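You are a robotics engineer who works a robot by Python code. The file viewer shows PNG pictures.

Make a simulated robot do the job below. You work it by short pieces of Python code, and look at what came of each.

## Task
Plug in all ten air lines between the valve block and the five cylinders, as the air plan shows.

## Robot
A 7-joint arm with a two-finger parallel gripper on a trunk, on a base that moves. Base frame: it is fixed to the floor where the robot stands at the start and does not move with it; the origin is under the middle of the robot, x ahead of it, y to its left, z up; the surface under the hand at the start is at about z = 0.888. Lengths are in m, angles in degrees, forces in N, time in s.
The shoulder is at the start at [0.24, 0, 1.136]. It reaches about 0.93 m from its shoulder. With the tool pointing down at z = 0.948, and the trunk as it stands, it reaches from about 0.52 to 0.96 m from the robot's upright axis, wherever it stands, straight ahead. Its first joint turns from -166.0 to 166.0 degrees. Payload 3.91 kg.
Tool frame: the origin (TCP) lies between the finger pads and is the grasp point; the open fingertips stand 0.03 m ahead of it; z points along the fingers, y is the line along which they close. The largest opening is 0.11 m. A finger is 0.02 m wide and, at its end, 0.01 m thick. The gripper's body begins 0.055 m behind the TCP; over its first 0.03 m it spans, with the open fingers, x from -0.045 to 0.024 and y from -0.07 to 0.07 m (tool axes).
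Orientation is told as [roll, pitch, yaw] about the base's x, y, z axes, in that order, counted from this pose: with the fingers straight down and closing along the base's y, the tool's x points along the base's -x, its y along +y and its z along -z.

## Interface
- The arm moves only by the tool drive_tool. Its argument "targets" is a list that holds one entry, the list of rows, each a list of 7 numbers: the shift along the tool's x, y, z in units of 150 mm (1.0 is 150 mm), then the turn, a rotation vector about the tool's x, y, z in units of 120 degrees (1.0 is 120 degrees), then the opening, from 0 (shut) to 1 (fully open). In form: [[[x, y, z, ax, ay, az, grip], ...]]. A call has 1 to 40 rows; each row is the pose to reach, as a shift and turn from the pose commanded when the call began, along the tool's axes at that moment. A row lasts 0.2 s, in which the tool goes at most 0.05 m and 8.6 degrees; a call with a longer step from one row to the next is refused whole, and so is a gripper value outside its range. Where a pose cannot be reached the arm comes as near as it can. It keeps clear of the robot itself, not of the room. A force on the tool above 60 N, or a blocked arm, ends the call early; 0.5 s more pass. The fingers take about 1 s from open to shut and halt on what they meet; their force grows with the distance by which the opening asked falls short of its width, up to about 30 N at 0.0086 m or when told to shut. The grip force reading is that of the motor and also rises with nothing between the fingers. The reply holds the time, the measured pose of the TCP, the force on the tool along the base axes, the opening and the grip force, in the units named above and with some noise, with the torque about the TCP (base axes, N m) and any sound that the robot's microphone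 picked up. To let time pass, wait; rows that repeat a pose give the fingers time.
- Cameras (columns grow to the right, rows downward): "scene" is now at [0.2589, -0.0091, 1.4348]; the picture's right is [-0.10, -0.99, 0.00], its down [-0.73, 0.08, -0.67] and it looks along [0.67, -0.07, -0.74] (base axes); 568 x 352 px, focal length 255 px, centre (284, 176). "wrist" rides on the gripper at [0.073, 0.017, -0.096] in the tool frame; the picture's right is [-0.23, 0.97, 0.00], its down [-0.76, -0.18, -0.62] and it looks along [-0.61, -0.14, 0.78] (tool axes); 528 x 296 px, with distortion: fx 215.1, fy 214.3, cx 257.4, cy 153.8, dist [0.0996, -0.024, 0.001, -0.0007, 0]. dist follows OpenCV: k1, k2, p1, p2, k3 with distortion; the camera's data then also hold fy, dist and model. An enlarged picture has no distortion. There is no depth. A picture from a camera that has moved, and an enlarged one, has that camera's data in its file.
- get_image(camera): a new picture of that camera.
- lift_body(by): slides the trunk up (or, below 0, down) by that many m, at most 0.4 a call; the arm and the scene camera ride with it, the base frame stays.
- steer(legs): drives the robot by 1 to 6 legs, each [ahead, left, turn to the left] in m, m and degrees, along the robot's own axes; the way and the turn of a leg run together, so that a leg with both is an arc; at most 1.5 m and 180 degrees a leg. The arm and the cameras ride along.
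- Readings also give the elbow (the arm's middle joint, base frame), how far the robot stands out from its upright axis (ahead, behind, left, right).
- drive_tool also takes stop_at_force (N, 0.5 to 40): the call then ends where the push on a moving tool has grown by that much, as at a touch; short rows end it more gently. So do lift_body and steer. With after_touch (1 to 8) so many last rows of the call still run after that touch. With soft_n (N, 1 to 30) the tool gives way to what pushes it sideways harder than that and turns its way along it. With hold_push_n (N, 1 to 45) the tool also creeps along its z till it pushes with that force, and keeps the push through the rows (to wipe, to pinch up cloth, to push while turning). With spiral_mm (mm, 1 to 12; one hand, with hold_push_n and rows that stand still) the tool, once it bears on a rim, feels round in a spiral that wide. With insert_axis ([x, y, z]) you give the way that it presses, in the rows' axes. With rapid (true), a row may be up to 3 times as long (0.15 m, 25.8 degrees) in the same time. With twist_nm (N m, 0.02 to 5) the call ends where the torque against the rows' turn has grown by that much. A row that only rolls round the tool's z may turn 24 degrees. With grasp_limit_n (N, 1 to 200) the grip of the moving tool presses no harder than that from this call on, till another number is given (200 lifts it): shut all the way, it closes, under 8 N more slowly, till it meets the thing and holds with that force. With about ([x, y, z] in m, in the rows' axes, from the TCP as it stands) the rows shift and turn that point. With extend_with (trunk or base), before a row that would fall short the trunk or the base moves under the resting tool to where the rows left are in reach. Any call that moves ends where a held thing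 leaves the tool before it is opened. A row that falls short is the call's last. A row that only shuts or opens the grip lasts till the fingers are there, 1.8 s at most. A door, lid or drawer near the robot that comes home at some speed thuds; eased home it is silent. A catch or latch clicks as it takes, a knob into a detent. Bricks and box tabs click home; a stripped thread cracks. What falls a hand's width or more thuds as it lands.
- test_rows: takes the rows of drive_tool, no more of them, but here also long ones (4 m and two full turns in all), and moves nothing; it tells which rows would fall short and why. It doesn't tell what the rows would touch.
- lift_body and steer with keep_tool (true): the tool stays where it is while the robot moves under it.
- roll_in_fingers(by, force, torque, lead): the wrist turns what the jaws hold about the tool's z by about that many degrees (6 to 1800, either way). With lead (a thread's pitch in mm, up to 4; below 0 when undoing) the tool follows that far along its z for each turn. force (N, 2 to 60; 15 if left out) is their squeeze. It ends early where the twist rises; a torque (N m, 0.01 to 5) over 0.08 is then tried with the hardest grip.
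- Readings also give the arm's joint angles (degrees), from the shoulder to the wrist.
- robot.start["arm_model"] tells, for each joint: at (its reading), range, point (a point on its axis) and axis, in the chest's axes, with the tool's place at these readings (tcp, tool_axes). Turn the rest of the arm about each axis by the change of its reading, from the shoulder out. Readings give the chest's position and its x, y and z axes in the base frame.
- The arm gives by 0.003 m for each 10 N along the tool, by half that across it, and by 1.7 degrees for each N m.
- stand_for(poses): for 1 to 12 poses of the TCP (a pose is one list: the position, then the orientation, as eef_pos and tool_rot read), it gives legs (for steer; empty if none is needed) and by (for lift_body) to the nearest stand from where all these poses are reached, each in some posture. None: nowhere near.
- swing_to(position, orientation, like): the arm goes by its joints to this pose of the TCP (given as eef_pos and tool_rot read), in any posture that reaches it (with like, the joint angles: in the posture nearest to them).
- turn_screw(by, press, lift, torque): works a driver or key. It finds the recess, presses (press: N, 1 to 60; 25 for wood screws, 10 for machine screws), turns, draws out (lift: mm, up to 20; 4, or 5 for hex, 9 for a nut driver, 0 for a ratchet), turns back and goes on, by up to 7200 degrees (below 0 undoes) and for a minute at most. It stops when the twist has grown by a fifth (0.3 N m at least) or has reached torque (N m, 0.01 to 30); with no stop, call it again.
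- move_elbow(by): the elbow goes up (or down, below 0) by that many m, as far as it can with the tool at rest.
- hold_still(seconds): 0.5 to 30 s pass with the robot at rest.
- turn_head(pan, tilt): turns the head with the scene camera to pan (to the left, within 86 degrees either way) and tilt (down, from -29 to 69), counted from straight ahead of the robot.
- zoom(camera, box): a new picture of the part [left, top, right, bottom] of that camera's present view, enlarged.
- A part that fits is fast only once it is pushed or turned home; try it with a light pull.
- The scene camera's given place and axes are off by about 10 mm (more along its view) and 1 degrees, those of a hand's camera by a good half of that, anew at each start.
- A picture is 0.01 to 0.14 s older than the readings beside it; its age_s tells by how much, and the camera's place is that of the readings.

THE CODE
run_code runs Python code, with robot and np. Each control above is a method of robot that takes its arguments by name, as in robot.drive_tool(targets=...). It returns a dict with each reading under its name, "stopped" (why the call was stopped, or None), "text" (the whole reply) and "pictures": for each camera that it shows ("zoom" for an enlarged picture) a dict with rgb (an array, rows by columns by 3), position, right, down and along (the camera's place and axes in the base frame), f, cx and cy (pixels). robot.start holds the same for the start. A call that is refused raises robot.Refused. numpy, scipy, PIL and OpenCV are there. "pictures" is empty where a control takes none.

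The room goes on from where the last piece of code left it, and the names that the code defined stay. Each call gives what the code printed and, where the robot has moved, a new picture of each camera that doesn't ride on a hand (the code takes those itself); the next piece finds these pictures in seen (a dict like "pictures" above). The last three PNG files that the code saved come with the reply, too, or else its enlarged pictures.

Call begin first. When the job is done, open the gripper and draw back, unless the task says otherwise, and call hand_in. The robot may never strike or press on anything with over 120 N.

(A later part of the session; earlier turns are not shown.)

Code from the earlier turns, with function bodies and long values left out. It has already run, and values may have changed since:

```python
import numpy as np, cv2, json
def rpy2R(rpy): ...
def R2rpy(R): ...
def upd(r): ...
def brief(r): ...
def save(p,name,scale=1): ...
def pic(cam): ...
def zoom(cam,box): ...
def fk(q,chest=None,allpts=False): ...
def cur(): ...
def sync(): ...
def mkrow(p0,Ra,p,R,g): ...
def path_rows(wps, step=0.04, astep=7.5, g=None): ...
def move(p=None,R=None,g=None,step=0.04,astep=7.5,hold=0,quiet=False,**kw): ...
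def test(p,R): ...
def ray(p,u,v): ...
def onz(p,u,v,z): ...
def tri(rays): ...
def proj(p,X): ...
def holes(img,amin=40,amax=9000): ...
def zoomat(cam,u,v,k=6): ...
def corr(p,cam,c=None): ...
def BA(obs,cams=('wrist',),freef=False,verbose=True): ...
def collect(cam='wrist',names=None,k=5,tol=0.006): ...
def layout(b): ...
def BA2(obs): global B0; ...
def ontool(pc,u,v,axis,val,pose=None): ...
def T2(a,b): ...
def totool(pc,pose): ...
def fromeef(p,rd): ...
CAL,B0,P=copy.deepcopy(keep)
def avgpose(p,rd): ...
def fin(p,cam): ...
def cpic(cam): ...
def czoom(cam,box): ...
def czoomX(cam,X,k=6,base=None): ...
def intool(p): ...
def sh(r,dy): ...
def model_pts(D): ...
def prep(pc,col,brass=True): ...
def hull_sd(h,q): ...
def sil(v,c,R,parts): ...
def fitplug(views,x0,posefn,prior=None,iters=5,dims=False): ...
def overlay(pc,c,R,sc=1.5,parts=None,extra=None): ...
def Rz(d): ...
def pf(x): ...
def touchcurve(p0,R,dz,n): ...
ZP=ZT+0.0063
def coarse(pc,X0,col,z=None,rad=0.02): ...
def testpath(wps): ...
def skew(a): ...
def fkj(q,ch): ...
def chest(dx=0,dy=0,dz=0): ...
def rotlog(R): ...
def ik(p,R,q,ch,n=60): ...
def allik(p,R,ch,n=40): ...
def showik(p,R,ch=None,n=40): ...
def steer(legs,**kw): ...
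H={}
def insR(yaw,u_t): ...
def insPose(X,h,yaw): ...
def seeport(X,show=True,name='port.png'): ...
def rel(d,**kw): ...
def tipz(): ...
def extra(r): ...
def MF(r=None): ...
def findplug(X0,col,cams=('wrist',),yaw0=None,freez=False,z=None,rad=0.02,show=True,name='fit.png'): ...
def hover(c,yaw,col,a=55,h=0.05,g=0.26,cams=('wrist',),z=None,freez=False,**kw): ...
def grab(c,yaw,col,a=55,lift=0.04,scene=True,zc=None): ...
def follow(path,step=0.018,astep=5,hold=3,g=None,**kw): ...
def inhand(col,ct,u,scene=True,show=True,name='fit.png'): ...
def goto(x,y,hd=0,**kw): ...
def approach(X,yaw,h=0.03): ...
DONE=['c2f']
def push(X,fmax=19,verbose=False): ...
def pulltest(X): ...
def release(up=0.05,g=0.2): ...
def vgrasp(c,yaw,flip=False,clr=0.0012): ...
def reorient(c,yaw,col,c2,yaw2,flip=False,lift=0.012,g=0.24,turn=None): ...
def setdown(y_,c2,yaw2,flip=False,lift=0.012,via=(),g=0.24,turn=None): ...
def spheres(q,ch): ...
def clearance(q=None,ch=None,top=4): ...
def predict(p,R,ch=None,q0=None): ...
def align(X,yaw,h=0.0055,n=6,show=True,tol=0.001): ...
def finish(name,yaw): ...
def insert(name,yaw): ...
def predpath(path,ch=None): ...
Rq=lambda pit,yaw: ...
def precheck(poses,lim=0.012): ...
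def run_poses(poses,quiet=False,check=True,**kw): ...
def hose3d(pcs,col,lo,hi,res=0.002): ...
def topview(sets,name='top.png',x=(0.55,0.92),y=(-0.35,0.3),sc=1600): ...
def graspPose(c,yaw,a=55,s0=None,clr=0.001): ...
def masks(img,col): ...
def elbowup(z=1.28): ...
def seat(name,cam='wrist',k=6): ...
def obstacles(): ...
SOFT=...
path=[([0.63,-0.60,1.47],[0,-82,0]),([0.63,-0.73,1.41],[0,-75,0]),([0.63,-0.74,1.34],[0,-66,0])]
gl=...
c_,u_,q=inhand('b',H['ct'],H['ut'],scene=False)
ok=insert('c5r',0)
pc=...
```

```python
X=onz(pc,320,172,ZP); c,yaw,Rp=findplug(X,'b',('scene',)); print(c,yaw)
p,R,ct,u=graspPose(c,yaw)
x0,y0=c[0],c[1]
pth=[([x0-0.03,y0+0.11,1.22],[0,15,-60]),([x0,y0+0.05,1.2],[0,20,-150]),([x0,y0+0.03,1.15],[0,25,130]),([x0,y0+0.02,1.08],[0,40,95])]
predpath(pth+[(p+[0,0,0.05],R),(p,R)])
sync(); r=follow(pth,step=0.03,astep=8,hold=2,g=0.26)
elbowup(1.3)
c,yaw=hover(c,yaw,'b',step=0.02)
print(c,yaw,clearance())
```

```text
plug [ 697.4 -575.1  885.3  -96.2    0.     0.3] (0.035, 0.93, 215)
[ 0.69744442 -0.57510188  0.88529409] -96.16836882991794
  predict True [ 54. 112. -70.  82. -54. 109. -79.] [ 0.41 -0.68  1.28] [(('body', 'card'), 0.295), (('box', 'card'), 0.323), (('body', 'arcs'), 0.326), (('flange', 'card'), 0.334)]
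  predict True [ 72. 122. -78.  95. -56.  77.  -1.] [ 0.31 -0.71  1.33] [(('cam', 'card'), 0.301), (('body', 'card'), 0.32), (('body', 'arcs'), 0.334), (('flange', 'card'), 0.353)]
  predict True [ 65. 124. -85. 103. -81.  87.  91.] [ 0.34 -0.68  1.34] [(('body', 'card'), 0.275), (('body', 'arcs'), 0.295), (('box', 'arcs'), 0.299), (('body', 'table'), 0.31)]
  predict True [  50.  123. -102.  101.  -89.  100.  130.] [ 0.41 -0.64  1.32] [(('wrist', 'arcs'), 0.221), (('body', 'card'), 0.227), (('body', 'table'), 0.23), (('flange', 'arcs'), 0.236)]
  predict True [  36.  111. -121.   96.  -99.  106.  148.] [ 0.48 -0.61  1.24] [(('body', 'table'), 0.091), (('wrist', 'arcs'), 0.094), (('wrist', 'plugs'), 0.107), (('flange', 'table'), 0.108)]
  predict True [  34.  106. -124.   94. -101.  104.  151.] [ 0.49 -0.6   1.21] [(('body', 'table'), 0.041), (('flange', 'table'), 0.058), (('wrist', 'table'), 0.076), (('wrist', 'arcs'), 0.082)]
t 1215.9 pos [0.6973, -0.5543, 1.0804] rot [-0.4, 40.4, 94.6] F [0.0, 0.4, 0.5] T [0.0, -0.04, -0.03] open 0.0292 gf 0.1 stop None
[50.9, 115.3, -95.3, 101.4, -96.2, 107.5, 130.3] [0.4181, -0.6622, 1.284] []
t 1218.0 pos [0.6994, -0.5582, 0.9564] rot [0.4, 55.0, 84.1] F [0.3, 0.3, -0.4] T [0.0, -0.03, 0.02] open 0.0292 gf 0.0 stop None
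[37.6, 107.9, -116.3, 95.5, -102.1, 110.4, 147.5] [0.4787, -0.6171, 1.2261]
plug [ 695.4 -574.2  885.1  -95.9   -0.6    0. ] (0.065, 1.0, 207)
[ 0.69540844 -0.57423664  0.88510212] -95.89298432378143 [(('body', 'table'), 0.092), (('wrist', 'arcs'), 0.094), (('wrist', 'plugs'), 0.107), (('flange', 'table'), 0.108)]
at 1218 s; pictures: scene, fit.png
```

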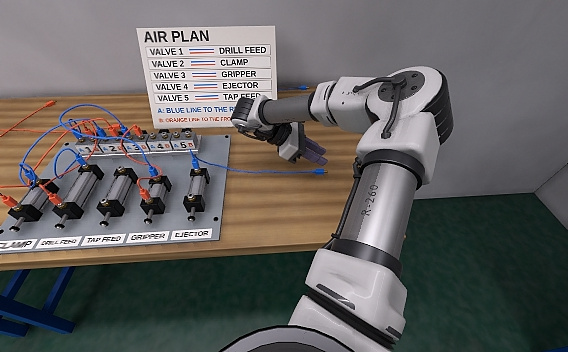

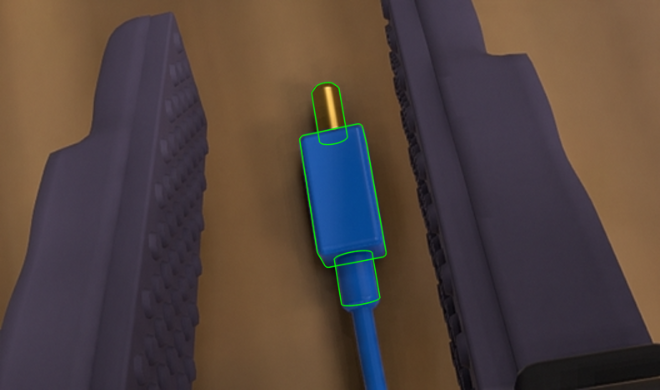

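```python
ok=grab(c,yaw,'b',scene=False); print(ok,H)
pth=[([0.70,-0.50,1.04],[0,25,86]),([0.73,-0.38,1.13],[0,-10,84]),([0.79,-0.23,1.15],[0,-30,82]),insPose(P['4A'],0.08,82),insPose(P['4A'],0.03,82),insPose(P['4A'],-0.011,82)]
predpath(pth[:2]); print()
predpath(pth[1:],ch=chest(-0.015,0.27))
if ok:
    sync(); r=follow(pth[:2],step=0.018,astep=5,hold=1)
    r=goto(-0.07,-0.16,keep_tool=True); sync(); elbowup(1.3)
    r=follow(pth[2:4],step=0.015,astep=5,hold=2)
    save(cpic('scene'),'a.png',2)
```

```text
t 1220.5 pos [0.6957, -0.5576, 0.9063] rot [-0.4, 55.0, 83.9] F [-1.5, -0.2, 3.5] T [-0.05, 0.15, -0.05] open 0.0291 gf 0.9 stop None
  at [-1.4 -0.1  0.7]
t 1222.1 pos [0.6952, -0.5572, 0.9062] rot [-0.1, 55.2, 84.2] F [-1.8, 1.1, 2.8] T [-0.03, 0.06, -0.05] open 0.012 gf 30.2 stop None
t 1223.3 pos [0.6964, -0.5574, 0.946] rot [-0.2, 55.1, 84.1] F [1.4, 0.5, -0.5] T [-0.01, 0.0, 0.01] open 0.012 gf 29.9 stop None
inhand d [0.9 0.6 0.7] ang [-0.   0.7 -0.3] (0.021, 0.95, 83)
True {'c': array([-0.00592726,  0.00064305,  0.0259972 ]), 'u': array([ 0.5836046 , -0.006005  ,  0.81201577]), 'col': 'b', 'ct': array([-0.00680565,  0.        ,  0.02532174]), 'ut': array([0.57357644, 0.        , 0.81915204])}
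  predict True [ 48. 111. -94.  98. -85. 103. 141.] [ 0.44 -0.66  1.26] [(('box', 'arcs'), 0.191), (('body', 'table'), 0.2), (('box', 'plugs'), 0.204), (('flange', 'arcs'), 0.206)]
  predict True [ 44. 106. -77.  86. -68.  96. 143.] [ 0.46 -0.64  1.24] [(('body', 'arcs'), 0.212), (('box', 'arcs'), 0.213), (('body', 'card'), 0.215), (('body', 'plugs'), 0.236)]

  predict True [ 59. 106. -82.  66. -68. 101. 108.] [ 0.38 -0.44  1.24] [(('body', 'arcs'), 0.212), (('box', 'arcs'), 0.213), (('body', 'card'), 0.215), (('body', 'plugs'), 0.236)]
  predict True [ 47. 102. -76.  61. -59.  94. 120.] [ 0.44 -0.39  1.21] [(('body', 'card'), 0.172), (('body', 'arcs'), 0.182), (('cam', 'arcs'), 0.208), (('body', 'plugs'), 0.211)]
  predict True [ 38.  95. -79.  62. -61.  82. 124.] [ 0.48 -0.35  1.17] [(('body', 'arcs'), 0.095), (('body', 'card'), 0.119), (('cam', 'arcs'), 0.123), (('box', 'arcs'), 0.131)]
  predict True [ 39.  91. -81.  64. -63.  79. 123.] [ 0.48 -0.36  1.14] [(('body', 'arcs'), 0.079), (('box', 'arcs'), 0.089), (('cam', 'arcs'), 0.092), (('body', 'valve'), 0.104)]
  predict True [ 39.  88. -83.  65. -65.  76. 121.] [ 0.47 -0.36  1.12] [(('box', 'arcs'), 0.062), (('body', 'valve'), 0.063), (('cam', 'valve'), 0.068), (('body', 'arcs'), 0.073)]
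t 1227.1 pos [0.7269, -0.38, 1.1298] rot [-0.4, -10.2, 84.1] F [0.0, 0.5, 0.2] T [-0.01, 0.0, -0.03] open 0.012 gf 30.3 stop None
[43.9, 106.5, -77.5, 86.4, -67.9, 94.6, 143.0] [0.4566, -0.6415, 1.24] []
t 1233.2 pos [0.7285, -0.3799, 1.1284] rot [-0.2, -10.0, 84.0] F [0.3, 0.0, -0.7] T [0.0, -0.01, 0.0] open 0.012 gf 30.0 stop None
[-0.0667, -0.154, -0.0] [0.0702, -0.158, 1.1293]
elbow [59.0, 119.3, -102.0, 66.1, -48.6, 89.7, 100.5] [0.3634, -0.4162, 1.2977]
t 1239.0 pos [0.8268, -0.12, 1.0737] rot [0.6, -35.5, 81.5] F [0.6, 0.3, 0.1] T [0.0, 0.0, 0.03] open 0.012 gf 30.4 stop None
[38.1, 101.4, -90.4, 61.2, -49.0, 77.1, 119.5] [0.4709, -0.3481, 1.2007] []
at 1239 s; pictures: scene, fit.png, a.png
```

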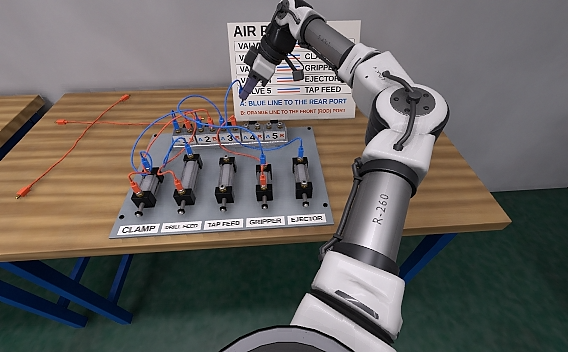

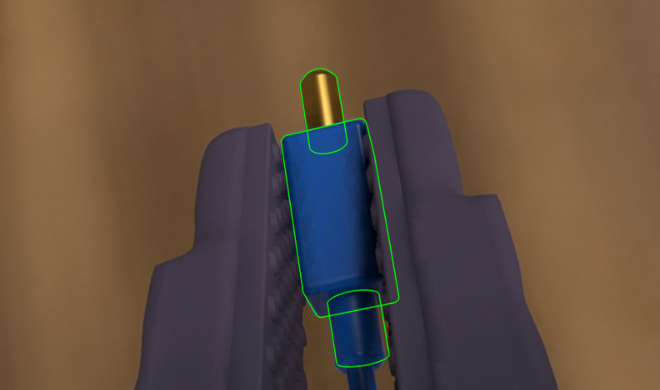

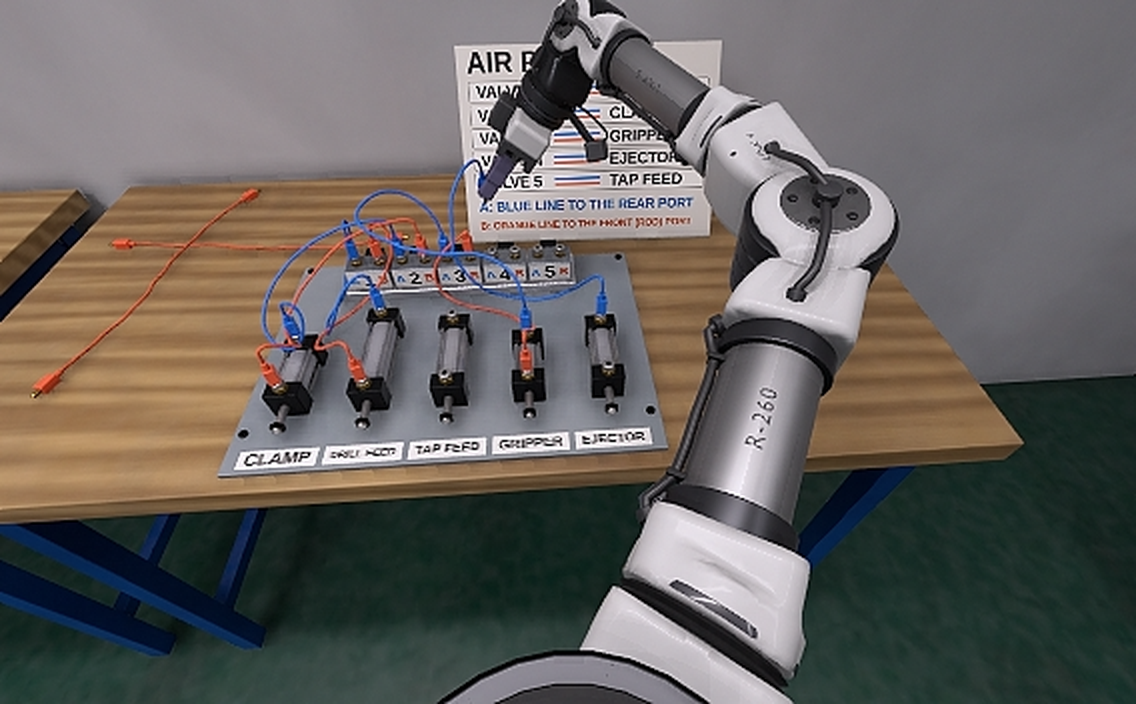

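```python
r=approach(P['4A'],82)
c_,u_,q=inhand('b',H['ct'],H['ut'],scene=False); print(c_-H['c'],u_-H['u'])
o=seeport(P['4A'],name='p0.png')
if np.linalg.norm(c_-H['c'])<0.002 and o:
    H.update(c=(c_+H['c'])/2,u=(u_+H['u'])/np.linalg.norm(u_+H['u']))
    ok=insert('4A',82); print(ok,DONE)
```

```text
t 1240.5 pos [0.8294, -0.1189, 1.0227] rot [0.3, -35.7, 81.8] F [0.3, 0.0, -0.4] T [0.03, 0.01, 0.0] open 0.012 gf 30.5 stop None
[38.8, 97.6, -92.5, 63.5, -51.0, 72.9, 118.1] [0.4676, -0.354, 1.1769]
inhand d [0.7 0.7 0.6] ang [-0.1  0.6 -0.4] (0.02, 0.94, 84)
[-0.00014276  0.00003764 -0.00008502] [-0.00194601 -0.00066511  0.00138991]
tip-port (along,lat,up) mm [ 0.7 -1.2 29.3] elev 39
seen-port (along,lat) mm -1.2 -0.8 axes [12.6 19.4]
tip-port (along,lat,up) mm [ 0.8 -1.1 29.4] elev 39
seen-port (along,lat) mm -1.2 -0.8 axes [12.7 19.5]
tip-port (along,lat,up) mm [0.7 0.3 5.1] elev 31
seen-port (along,lat) mm -1.5 0.7 axes [10.6 20.4]
  err mm [-0.7 -1.3  0.4] ang 0.14
tip-port (along,lat,up) mm [-0.6 -0.   6.4] elev 32
seen-port (along,lat) mm 0.6 0.5 axes [10.3 19.8]
  err mm [-0.3  1.  -0.9] ang 0.14
tip-port (along,lat,up) mm [-0.6 -0.   6.4] elev 32
seen-port (along,lat) mm 0.5 0.5 axes [10.2 19.9]
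  err mm [-0.4  0.9 -0.9] ang 0.14
tip-port (along,lat,up) mm [-0.  2.  4.] elev 31
seen-port (along,lat) mm -1.9 1.4 axes [10.6 20.3]
  err mm [ 0.3 -1.   1.5] ang 0.14
tip-port (along,lat,up) mm [0.4 0.6 5.6] elev 32
seen-port (along,lat) mm 0.3 1.2 axes [10.3 20.1]
  err mm [-0.6 -0.1 -0.1] ang 0.14
   -11.5 [-2.26  0.98  9.93] ['heard: snap']
push [(3.3, -0.5), (1.6, -0.5), (0.7, -0.3), (-1.0, 1.4), (-2.3, 2.4), (-5.3, 4.0), (-5.7, 5.2), (-6.9, 8.2), (-6.6, 10.1), (-7.1, 11.8), (-11.5, 9.9), (-11.6, 12.1), (-11.5, 15.7), (-11.6, 18.7), (-11.7, 23.5)] snap True F [-0.25  1.49 23.47] tip [  0.2   0.1 -11.7]
tip-port (along,lat,up) mm [  0.1  -0.2 -11.7] elev 25
hole not seen
pull True [-0.48  0.11 -4.93] moved 0.0 []
True ['c2f', '1A', 'c2r', '1B', 'c1f', 'c1r', '2A', '2B', 'c4r', '3A', 'c4f', '3B', 'c5r', '4A']
at 1263 s; pictures: scene, fit.png, p0.png, port.png
```

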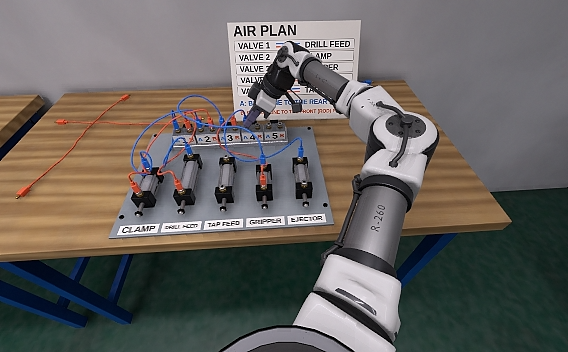

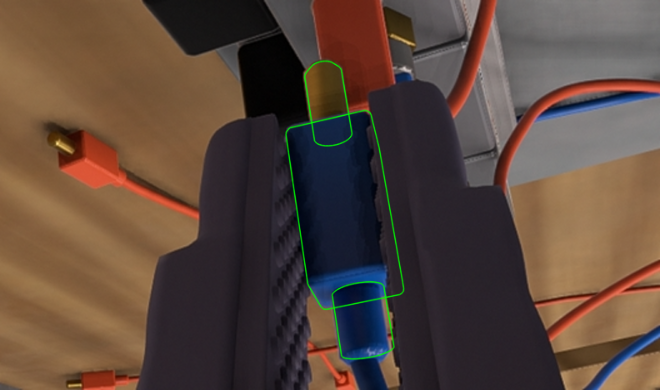

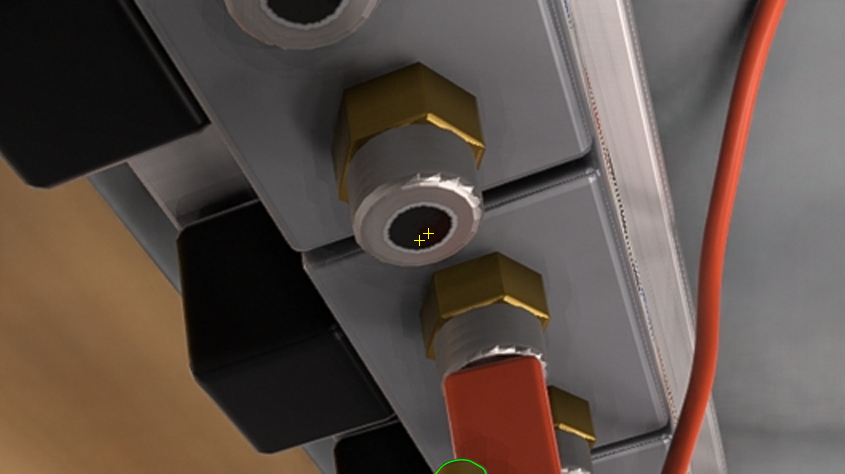

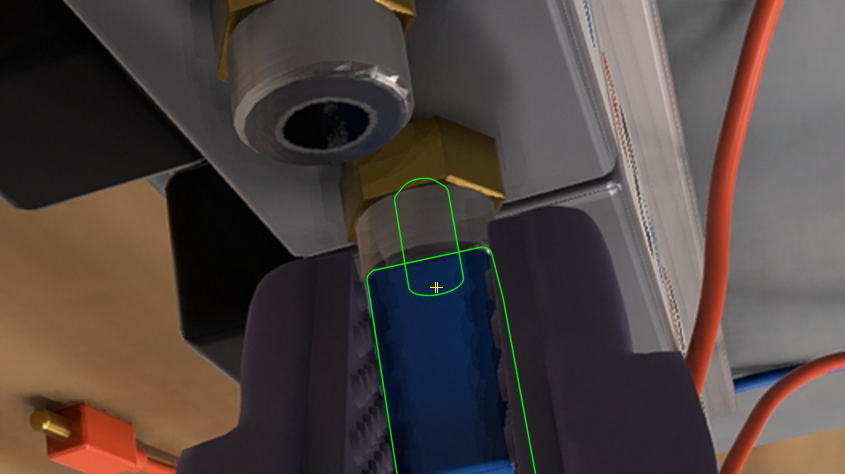

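```python
r=release()
sync(); r=follow([([0.80,-0.20,1.16],[0,-25,85]),([0.72,-0.19,1.25],[0,5,90])],step=0.02,astep=7,hold=2)
save(czoomX('scene',np.array([0.74,-0.06,0.96]),2.4),'a.png',2)
sync(); r=follow([([0.70,-0.15,1.26],[0,10,180]),([0.68,-0.10,1.26],[0,15,-90]),([0.66,-0.05,1.26],[0,20,-10])],step=0.03,astep=8,hold=1,g=0.26)
r=goto(0.0,0.39); sync(); print(cur()[0])
c,yaw,Rp=findplug(np.array([0.686,0.501,ZP]),'o',('scene',)); print(c,yaw)
p,R,ct,u=graspPose(c,yaw)
predpath([([0.70,0.50,1.15],[0,20,yaw-180]),(p+[0,0,0.05],R),(p,R)])
```

```text
t 1268.8 pos [0.8204, -0.1625, 1.0533] rot [0.5, -35.4, 81.8] F [-0.2, 0.2, -0.3] T [0.0, -0.01, 0.02] open 0.0218 gf 0.0 stop None
t 1271.8 pos [0.7227, -0.1936, 1.2497] rot [-0.2, 4.6, 90.1] F [0.0, -0.1, 0.3] T [0.02, 0.02, 0.02] open 0.0218 gf 0.0 stop None
[41.3, 122.7, -83.2, 67.1, -65.6, 109.9, 120.7] [0.4191, -0.3343, 1.3284] []
  precheck: IK doubtful at 33 [  30.  124.  -87.   65.  -41.  115. -115.]
NOTE: None ['out of reach, approached as far as the arm can: row 17 (row 17: joint 2, 6 at its end (1 is at the shoulder); short by 0.006 m and 9.0 degrees)']
t 1279.7 pos [0.6613, -0.0537, 1.2567] rot [-0.2, 19.5, -18.5] F [-0.1, -0.1, 0.4] T [0.03, 0.0, -0.01] open 0.0289 gf 0.0 stop None
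[29.6, 123.6, -86.5, 65.1, -41.5, 115.3, -114.1] [0.4488, -0.2766, 1.3335] []
t 1284.4 pos [0.7283, 0.4853, 1.2566] rot [-0.1, 19.5, -18.8] F [0.0, -0.8, 0.5] T [0.0, 0.01, 0.02] open 0.0289 gf 0.1 stop None
[-0.0019, 0.3864, -0.5] [0.1373, 0.3842, 1.1311]
[0.7283 0.4853 1.2566]
plug [684.7 500.4 885.6 164.8   0.4  -0.3] (0.044, 1.0, 203)
[0.68474549 0.50039997 0.88559324] 164.83281519864374
  predict True [  35.  118.  -88.   85.  -44.  102. -112.] [0.52 0.23 1.3 ] [(('elbow', 'arcs'), 0.231), (('upper', 'arcs'), 0.244), (('elbow', 'plugs'), 0.258), (('upper', 'plugs'), 0.27)]
  predict True [  27.   92. -102.   69.  -38.  110. -120.] [0.57 0.25 1.14] [(('elbow', 'arcs'), 0.078), (('body', 'table'), 0.092), (('elbow', 'plugs'), 0.102), (('flange', 'table'), 0.108)]
  predict True [  26.   88. -104.   67.  -41.  108. -123.] [0.57 0.25 1.11] [(('body', 'table'), 0.042), (('flange', 'table'), 0.058), (('elbow', 'arcs'), 0.062), (('wrist', 'table'), 0.076)]
at 1284 s; pictures: scene, a.png, fit.png
```

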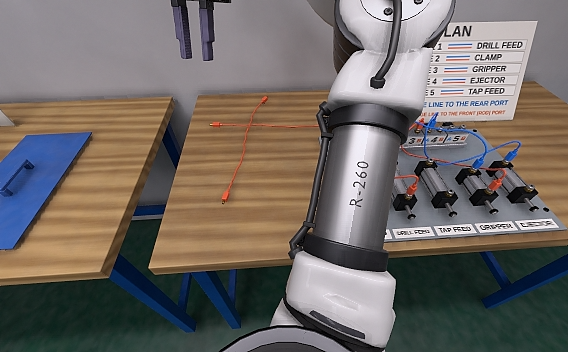

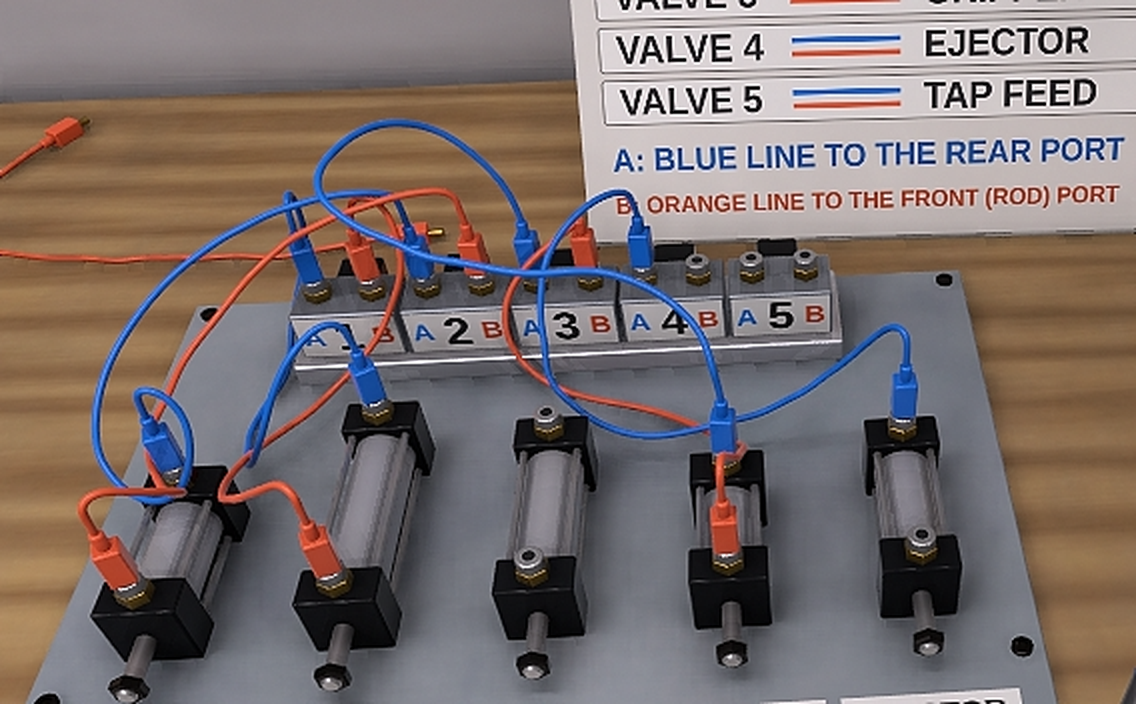

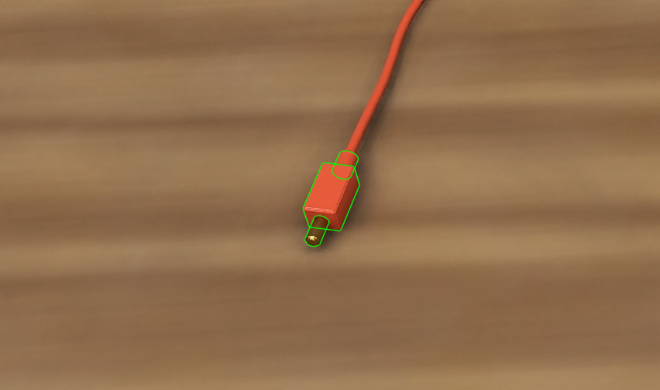

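```python
SOFT += [np.array([0.82,-0.08,1.02]),np.array([0.78,-0.05,1.0]),np.array([0.73,-0.06,0.96]),np.array([0.71,-0.12,0.95]),np.array([0.69,-0.22,1.0])]
sync(); r=follow([([0.70,0.50,1.15],[0,20,yaw-180])],step=0.025,astep=7,hold=1)
elbowup(1.33)
c,yaw=hover(c,yaw,'o',step=0.02); print(c,yaw,clearance())
elbowup(1.22)
c,yaw,_=findplug(c,'o',('wrist',)); print(c,yaw,clearance())
```

```text
t 1286.0 pos [0.698, 0.5011, 1.1515] rot [0.1, 19.9, -15.1] F [0.6, 0.3, 0.1] T [0.02, -0.01, 0.01] open 0.0289 gf 0.1 stop None
[35.7, 115.0, -84.6, 85.4, -46.5, 104.0, -109.3] [0.5227, 0.2217, 1.2875] []
elbow [35.9, 122.3, -92.6, 85.4, -39.6, 98.9, -114.9] [0.5054, 0.2316, 1.323]
t 1289.5 pos [0.7027, 0.496, 0.9527] rot [0.0, 55.0, -15.1] F [-0.9, -0.8, 0.0] T [-0.02, 0.0, 0.01] open 0.0289 gf 0.2 stop None
[27.1, 94.1, -105.3, 69.4, -35.0, 109.0, -121.8] [0.5715, 0.2468, 1.1443]
plug [684.9 501.3 886.  164.8  -1.5   0.1] (0.083, 0.98, 204)
[0.68491539 0.50128005 0.88599773] 164.81683618959903 [(('elbow', 'arcs'), 0.086), (('body', 'table'), 0.089), (('flange', 'table'), 0.105), (('elbow', 'plugs'), 0.111)]
elbow [19.0, 108.3, -131.4, 69.2, -15.1, 101.7, -137.6] [0.5793, 0.2922, 1.2228]
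plug [685.  500.8 886.6 164.5  -1.6   0.1] (0.108, 1.0, 204)
[0.68500427 0.50081589 0.88657728] 164.54987408861632 [(('body', 'table'), 0.088), (('flange', 'table'), 0.105), (('wrist', 'table'), 0.123), (('fore', 'table'), 0.156)]
at 1291 s; pictures: scene, fit.png
```

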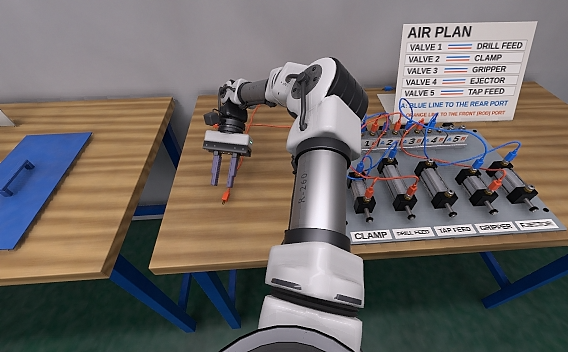

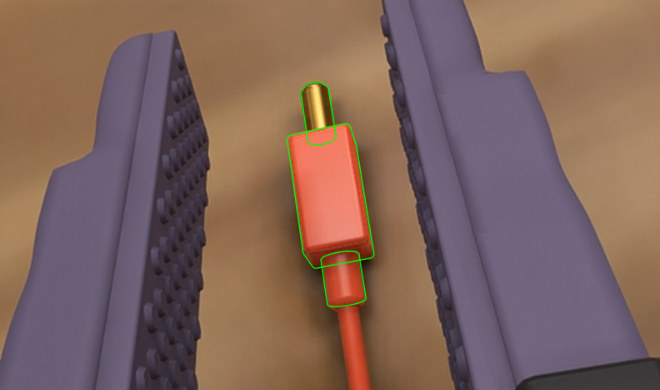

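```python
ok=grab(c,yaw,'o',scene=False); print(ok,H)
path=[([0.72,0.49,1.06],[0,20,-12]),([0.79,0.48,1.18],[0,-30,-8]),([0.86,0.46,1.30],[0,-60,-4]),([0.86,0.46,1.42],[0,-80,0]),([0.80,0.46,1.50],[0,-86,0])]
predpath(path)
if ok:
    sync(); r=follow(path[:3],step=0.018,astep=6,hold=1)
    save(cpic('scene'),'a.png',2)
    r=follow(path[3:],step=0.015,astep=6,hold=3)
    r=upd(robot.hold_still(seconds=1.0))
    save(cpic('scene'),'b.png',2)
```

```text
t 1293.2 pos [0.702, 0.4966, 0.9055] rot [0.0, 55.0, -15.6] F [0.6, 0.0, 0.5] T [0.01, -0.01, -0.02] open 0.0289 gf 0.0 stop None
  at [ 0.8  0.3 -0.1]
t 1294.6 pos [0.702, 0.4966, 0.9055] rot [0.0, 55.0, -15.6] F [-0.6, -0.2, 0.3] T [-0.02, -0.02, 0.01] open 0.0119 gf 30.0 stop None
t 1295.8 pos [0.7005, 0.4965, 0.9462] rot [0.0, 55.0, -15.6] F [0.0, 0.0, -0.3] T [0.03, -0.01, -0.03] open 0.0119 gf 30.2 stop None
inhand d [1.2 0.5 0.9] ang [-0.4 -0.3 -0.3] (0.043, 0.98, 91)
True {'c': array([-0.005641  ,  0.00052538,  0.02617494]), 'u': array([ 0.56857303, -0.00550842,  0.82261435]), 'col': 'o', 'ct': array([-0.00680565,  0.        ,  0.02532174]), 'ut': array([0.57357644, 0.        , 0.81915204])}
  predict True [  32.  124. -110.   87.  -37.   87. -127.] [0.51 0.25 1.32] [(('body', 'table'), 0.222), (('body', 'arcs'), 0.246), (('elbow', 'arcs'), 0.26), (('flange', 'table'), 0.26)]
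  predict True [  44.  124.  -83.  100.  -83.   79. -111.] [0.48 0.2  1.34] [(('elbow', 'arcs'), 0.276), (('upper', 'arcs'), 0.284), (('elbow', 'plugs'), 0.302), (('upper', 'plugs'), 0.307)]
  predict True [  47.  124.  -77.   97. -108.   69. -112.] [0.46 0.19 1.34] [(('elbow', 'arcs'), 0.282), (('upper', 'arcs'), 0.289), (('elbow', 'plugs'), 0.308), (('upper', 'plugs'), 0.311)]
  predict True [  49.  124.  -68.   96. -123.   63. -112.] [0.45 0.18 1.34] [(('elbow', 'arcs'), 0.289), (('upper', 'arcs'), 0.294), (('elbow', 'plugs'), 0.316), (('upper', 'plugs'), 0.317)]
  predict True [  51.  124.  -55.   97. -124.   70. -117.] [0.44 0.18 1.35] [(('elbow', 'arcs'), 0.299), (('upper', 'arcs'), 0.301), (('upper', 'plugs'), 0.324), (('elbow', 'plugs'), 0.325)]
t 1301.0 pos [0.8624, 0.4614, 1.2989] rot [-0.7, -60.2, -3.4] F [1.2, 0.0, 0.1] T [0.06, 0.01, -0.01] open 0.0119 gf 29.8 stop None
[41.0, 109.4, -65.9, 97.1, -120.7, 82.5, -118.6] [0.5098, 0.1864, 1.2646] []
t 1305.3 pos [0.801, 0.4608, 1.499] rot [-2.7, -86.0, 2.9] F [0.6, 0.5, 0.8] T [0.0, 0.04, 0.0] open 0.0119 gf 29.9 stop None
[41.8, 113.8, -48.4, 97.1, -133.4, 79.7, -125.4] [0.4955, 0.1889, 1.2919] []
at 1306 s; pictures: scene, fit.png, a.png, b.png
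```

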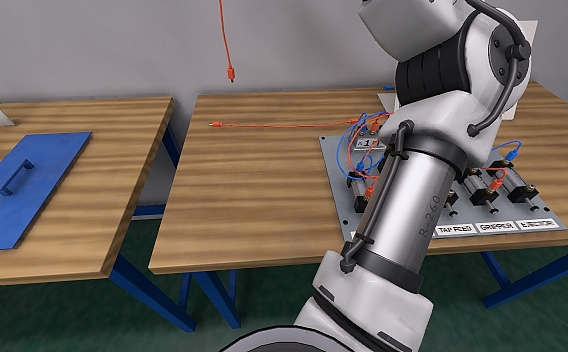

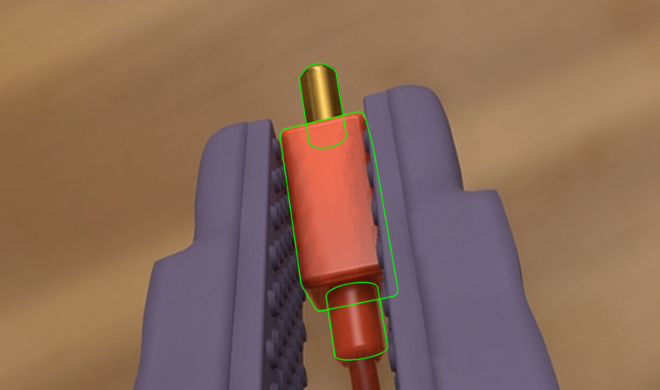

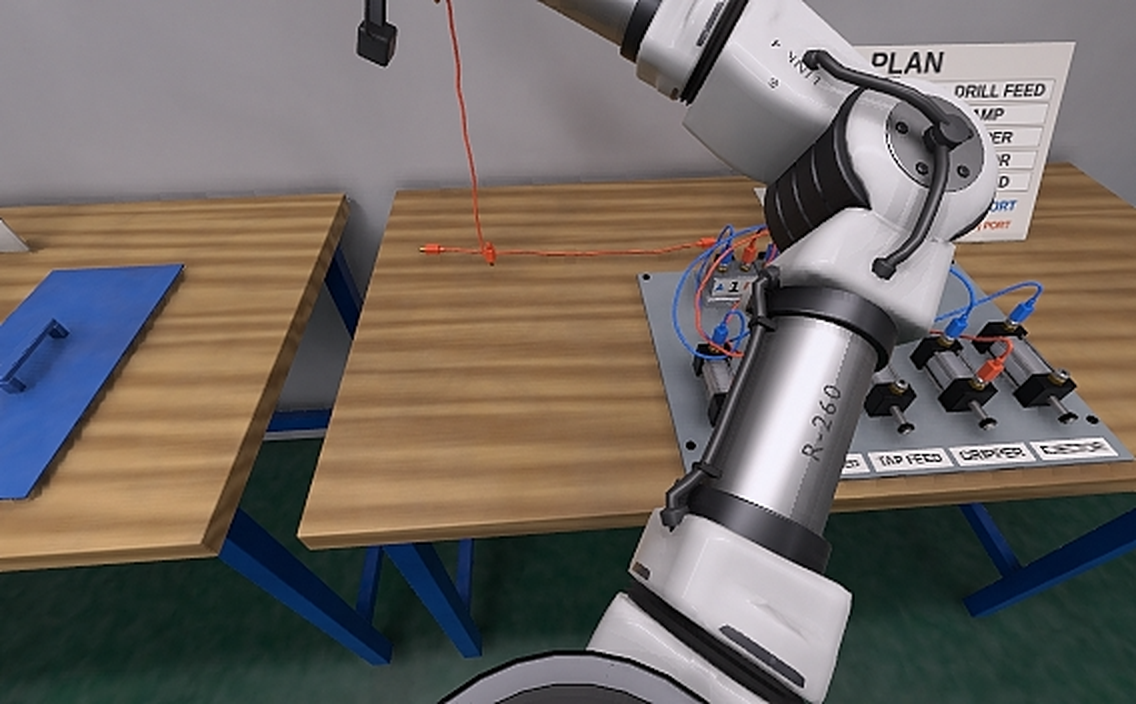

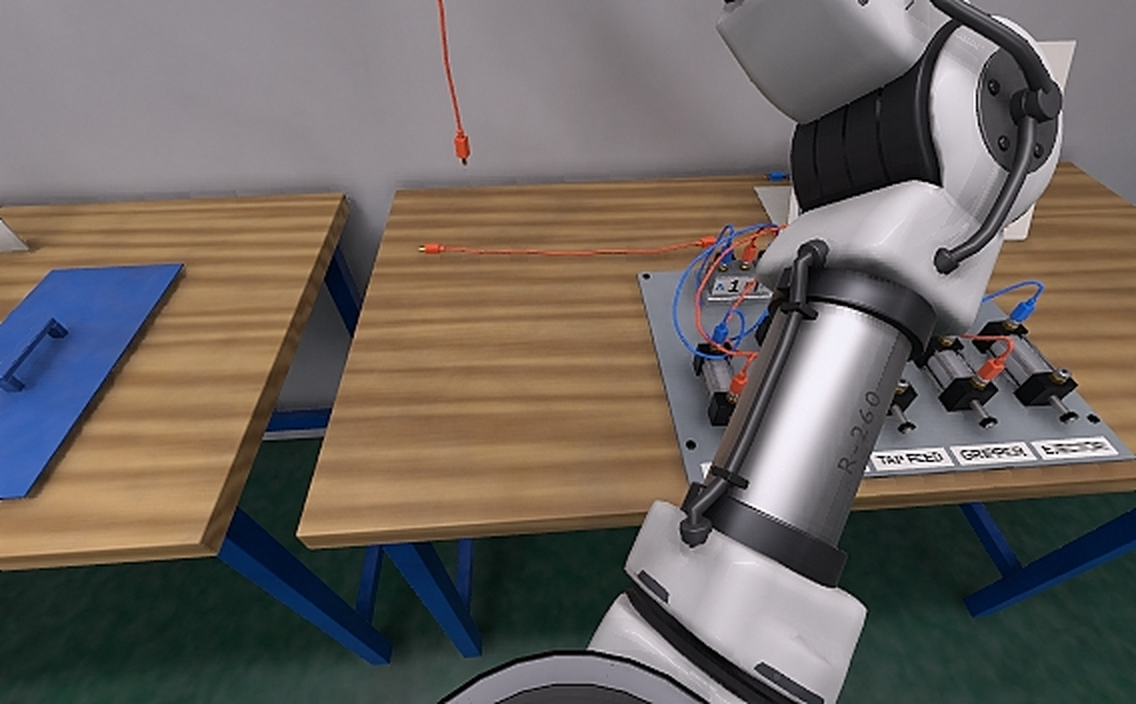

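```python
r=goto(-0.27,0.386); r=goto(-0.27,-0.43); sync()
r=goto(-0.23,-0.43); sync(); print(cur()[0])
path=[([0.56,-0.56,1.48],[0,-84,0]),([0.56,-0.72,1.41],[0,-75,0]),([0.56,-0.73,1.34],[0,-66,0])]
predpath(path)
r=follow(path,step=0.02,astep=5,hold=2)
r=goto(-0.12,-0.43,keep_tool=True); sync(); elbowup(1.25)
r=upd(robot.hold_still(seconds=1.0)); sync()
save(cpic('scene'),'a.png',2)
gl=[([0.565,-0.64,1.285],[0,-61,0]),([0.57,-0.51,1.21],[0,-53,0]),([0.575,-0.38,1.125],[0,-43,0]),insPose(P['c5f'],0.06,0)]
predpath(gl)
r=follow(gl[:2],step=0.015,astep=4,hold=1)
save(cpic('scene'),'b.png',2)
```

```text
t 1309.8 pos [0.5358, 0.4687, 1.4989] rot [-2.6, -85.9, 3.5] F [0.1, -1.1, -1.8] T [0.02, 0.02, -0.02] open 0.0119 gf 30.2 stop None
[-0.2699, 0.3795, 0.3] [-0.1253, 0.3841, 1.1308]
t 1316.4 pos [0.5372, -0.3562, 1.4985] rot [-2.0, -86.0, 2.5] F [-0.6, -0.7, -0.3] T [0.0, 0.01, 0.01] open 0.0119 gf 30.1 stop None
[-0.2627, -0.4346, 0.1] [-0.1253, -0.4353, 1.1305]
t 1317.8 pos [0.5703, -0.3513, 1.4979] rot [-2.6, -86.0, 3.0] F [-0.4, 0.0, 0.1] T [0.01, 0.05, -0.01] open 0.0119 gf 29.7 stop None
[-0.2316, -0.4276, 0.0] [-0.0925, -0.4294, 1.1308]
[ 0.5703 -0.3513  1.4979]
  predict True [  61.  100.  -38.   98. -122.   72. -146.] [ 0.2  -0.72  1.22] [(('cam', 'table'), 0.508), (('cam', 'arcs'), 0.532), (('cam', 'cyl'), 0.551), (('cam', 'plugs'), 0.554)]
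  predict True [  70.   92.  -36.   88. -110.   71. -168.] [ 0.15 -0.76  1.17] [(('cam', 'table'), 0.457), (('flange', 'table'), 0.521), (('body', 'table'), 0.523), (('upper', 'cyl'), 0.58)]
  predict True [  72.   88.  -40.   91. -108.   76. -169.] [ 0.14 -0.76  1.15] [(('cam', 'table'), 0.408), (('body', 'table'), 0.464), (('flange', 'table'), 0.471), (('body', 'card'), 0.569)]
t 1323.3 pos [0.5604, -0.7297, 1.3413] rot [0.0, -65.9, -0.2] F [0.1, -0.6, 0.0] T [0.04, 0.01, 0.0] open 0.0119 gf 30.7 stop None
[71.8, 89.2, -39.9, 90.2, -107.5, 75.8, -168.5] [0.1423, -0.7649, 1.1494] []
t 1326.2 pos [0.5557, -0.731, 1.3423] rot [-0.1, -66.0, -0.2] F [-0.6, 0.1, -1.2] T [-0.04, -0.01, -0.02] open 0.0119 gf 29.7 stop None
[-0.1257, -0.4343, -0.1] [0.0166, -0.4333, 1.126]
elbow [105.3, 107.3, -55.7, 105.4, -75.9, 51.6, -165.8] [0.0556, -0.7652, 1.2508]
  predict True [ 106.  113.  -59.  119.  -83.   48. -148.] [ 0.06 -0.75  1.28] [(('cam', 'table'), 0.365), (('body', 'table'), 0.415), (('flange', 'table'), 0.426), (('body', 'arcs'), 0.474)]
  predict True [  96.  124.  -63.  131.  -92.   49. -121.] [ 0.12 -0.72  1.34] [(('cam', 'table'), 0.309), (('body', 'arcs'), 0.344), (('body', 'table'), 0.348), (('body', 'cyl'), 0.361)]
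  predict True [ 67. 124. -75. 132. -99.  64. -99.] [ 0.26 -0.69  1.33] [(('body', 'arcs'), 0.223), (('body', 'cyl'), 0.233), (('body', 'plugs'), 0.243), (('cam', 'table'), 0.248)]
  predict True [  36.  122.  -92.  123. -100.   70.  -85.] [ 0.39 -0.58  1.32] [(('body', 'arcs'), 0.099), (('body', 'plugs'), 0.123), (('box', 'arcs'), 0.137), (('body', 'cyl'), 0.146)]
t 1333.0 pos [0.5705, -0.509, 1.208] rot [0.0, -52.9, 0.0] F [-0.9, -0.4, -0.4] T [-0.04, 0.0, -0.03] open 0.0119 gf 29.7 stop None
[88.3, 110.3, -60.5, 130.8, -98.0, 64.2, -122.4] [0.1566, -0.7637, 1.2692] []
at 1333 s; pictures: scene, a.png, b.png
```

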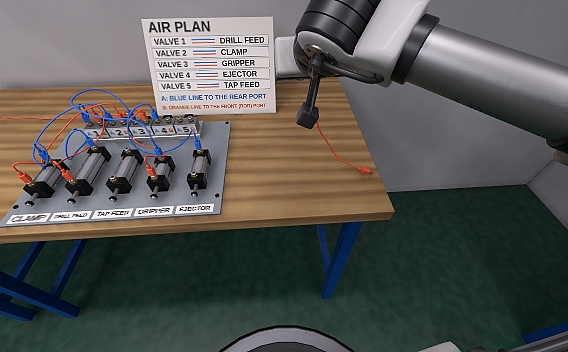

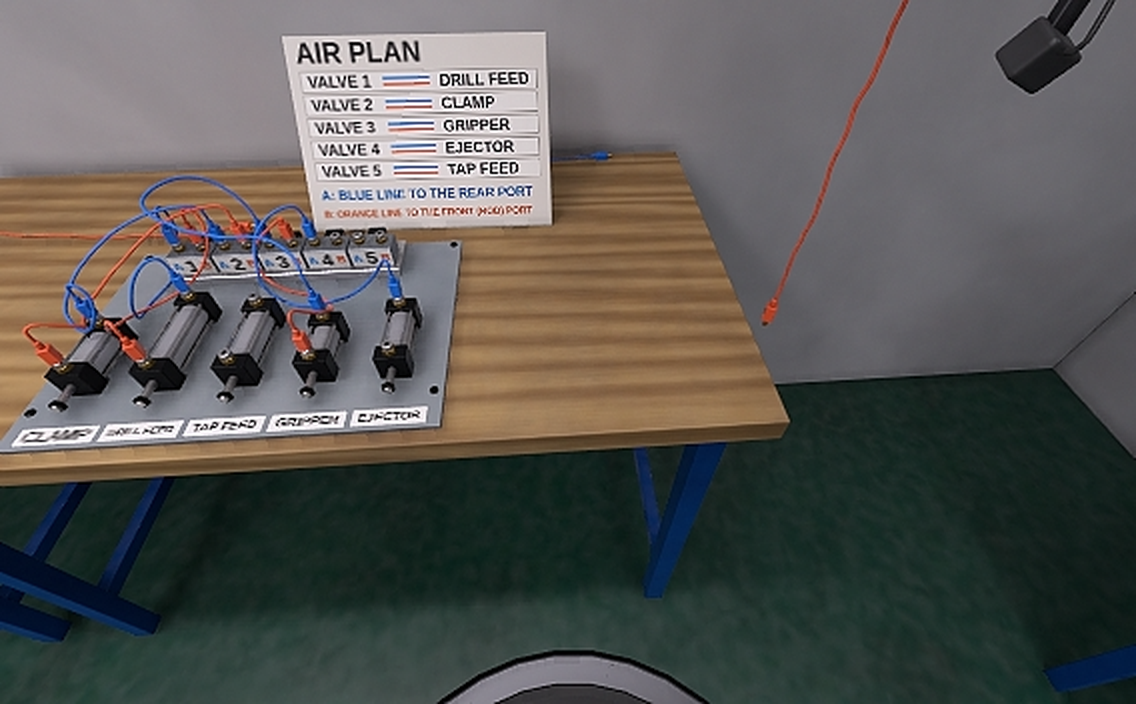

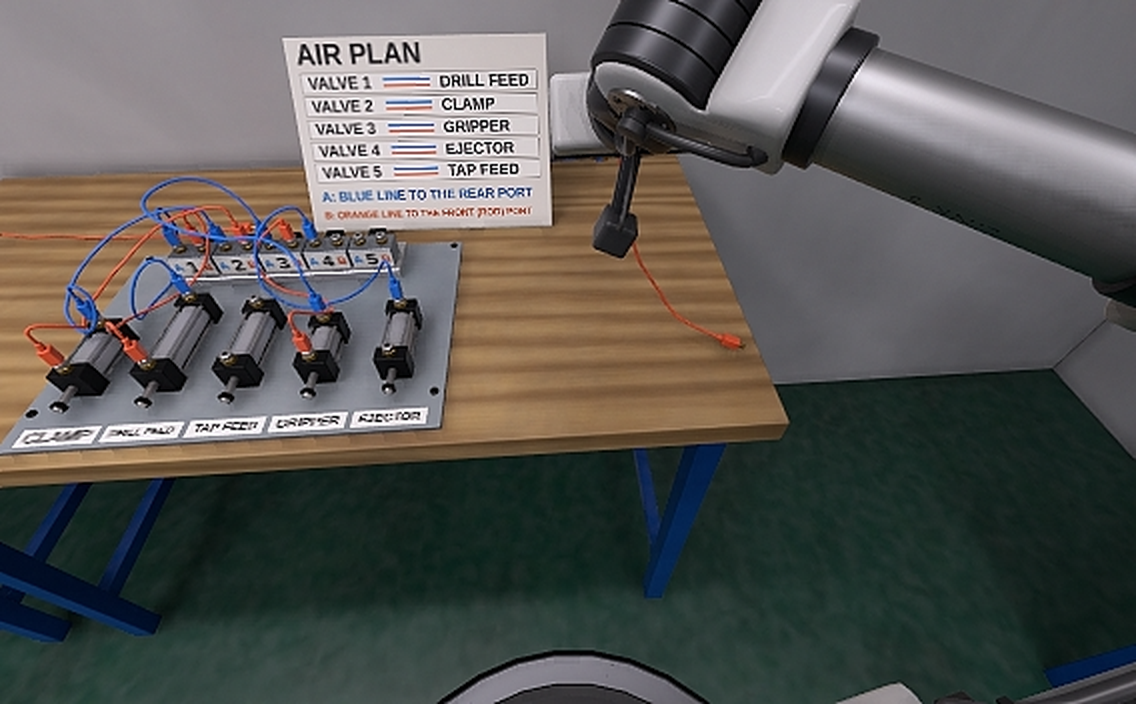

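```python
r=follow(gl[2:],step=0.015,astep=4,hold=2)
elbowup(1.28)
predpath([insPose(P['c5f'],-0.011,0)])
r=approach(P['c5f'],0)
c_,u_,q=inhand('o',H['ct'],H['ut'],scene=False); print(c_-H['c'],u_-H['u'])
o=seeport(P['c5f'],name='p0.png')
if np.linalg.norm(c_-H['c'])<0.002 and o:
    if np.linalg.norm(u_-H['u'])<0.05: H.update(c=(c_+H['c'])/2,u=(u_+H['u'])/np.linalg.norm(u_+H['u']))
    ok=insert('c5f',0); print(ok,DONE)
```

```text
t 1338.0 pos [0.578, -0.2438, 1.0457] rot [0.6, -34.7, -0.4] F [-0.1, 0.0, -0.9] T [-0.04, 0.0, 0.04] open 0.0119 gf 30.0 stop None
[35.5, 108.2, -85.0, 123.5, -106.9, 83.5, -88.1] [0.4126, -0.6051, 1.2417] []
elbow [35.9, 113.8, -87.9, 123.6, -104.2, 78.1, -86.5] [0.4015, -0.5952, 1.2722]
  predict True [  33.  109.  -97.  125. -114.   76.  -81.] [ 0.42 -0.59  1.24] [(('body', 'arcs'), 0.059), (('body', 'plugs'), 0.071), (('body', 'cyl'), 0.082), (('box', 'cyl'), 0.094)]
t 1339.8 pos [0.5802, -0.2424, 1.016] rot [0.6, -34.7, -0.4] F [-0.9, -0.4, -0.3] T [-0.04, -0.03, 0.02] open 0.0119 gf 30.0 stop None
[34.9, 109.3, -90.1, 124.2, -109.2, 79.4, -85.3] [0.415, -0.5976, 1.2455]
inhand d [1.  0.7 0.7] ang [ 0.1 -0.1 -0.5] (0.026, 0.98, 88)
[-0.00016554  0.00014032 -0.00010902] [ 0.00359509 -0.00355208 -0.00252804]
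tip-port (along,lat,up) mm [ 0.9  1.4 29.9] elev 40
seen-port (along,lat) mm -1.6 0.4 axes [12.9 18.4]
tip-port (along,lat,up) mm [ 0.9  1.4 30. ] elev 40
seen-port (along,lat) mm -1.6 0.4 axes [12.8 18.3]
tip-port (along,lat,up) mm [-0.8 -0.9  5.4] elev 32
seen-port (along,lat) mm 0.1 -0.2 axes [10.7 19.2]
  err mm [0.9 0.7 0.1] ang 0.33
tip-port (along,lat,up) mm [ 0.1 -1.3  5.9] elev 33
seen-port (along,lat) mm 0.6 -0.9 axes [10.7 19.2]
  err mm [ 0.2  0.4 -0.4] ang 0.33
   -10.9 [ 1.26 -0.23  8.79] ['heard: snap']
push [(2.7, -0.0), (2.2, -0.3), (-0.1, 0.1), (-1.5, 0.7), (-3.4, 2.8), (-4.3, 3.5), (-5.3, 5.2), (-6.1, 7.1), (-6.6, 9.0), (-6.5, 11.5), (-10.9, 8.8), (-11.3, 12.1), (-11.3, 16.3), (-11.3, 20.2)] snap True F [-0.9  -1.47 20.21] tip [ -0.3  -0.4 -11.3]
tip-port (along,lat,up) mm [ -0.2  -0.4 -11.3] elev 26
hole not seen
pull True [-0.17  0.84 -2.6 ] moved -0.0 []
True ['c2f', '1A', 'c2r', '1B', 'c1f', 'c1r', '2A', '2B', 'c4r', '3A', 'c4f', '3B', 'c5r', '4A', 'c5f']
at 1356 s; pictures: scene, fit.png, p0.png, port.png
```

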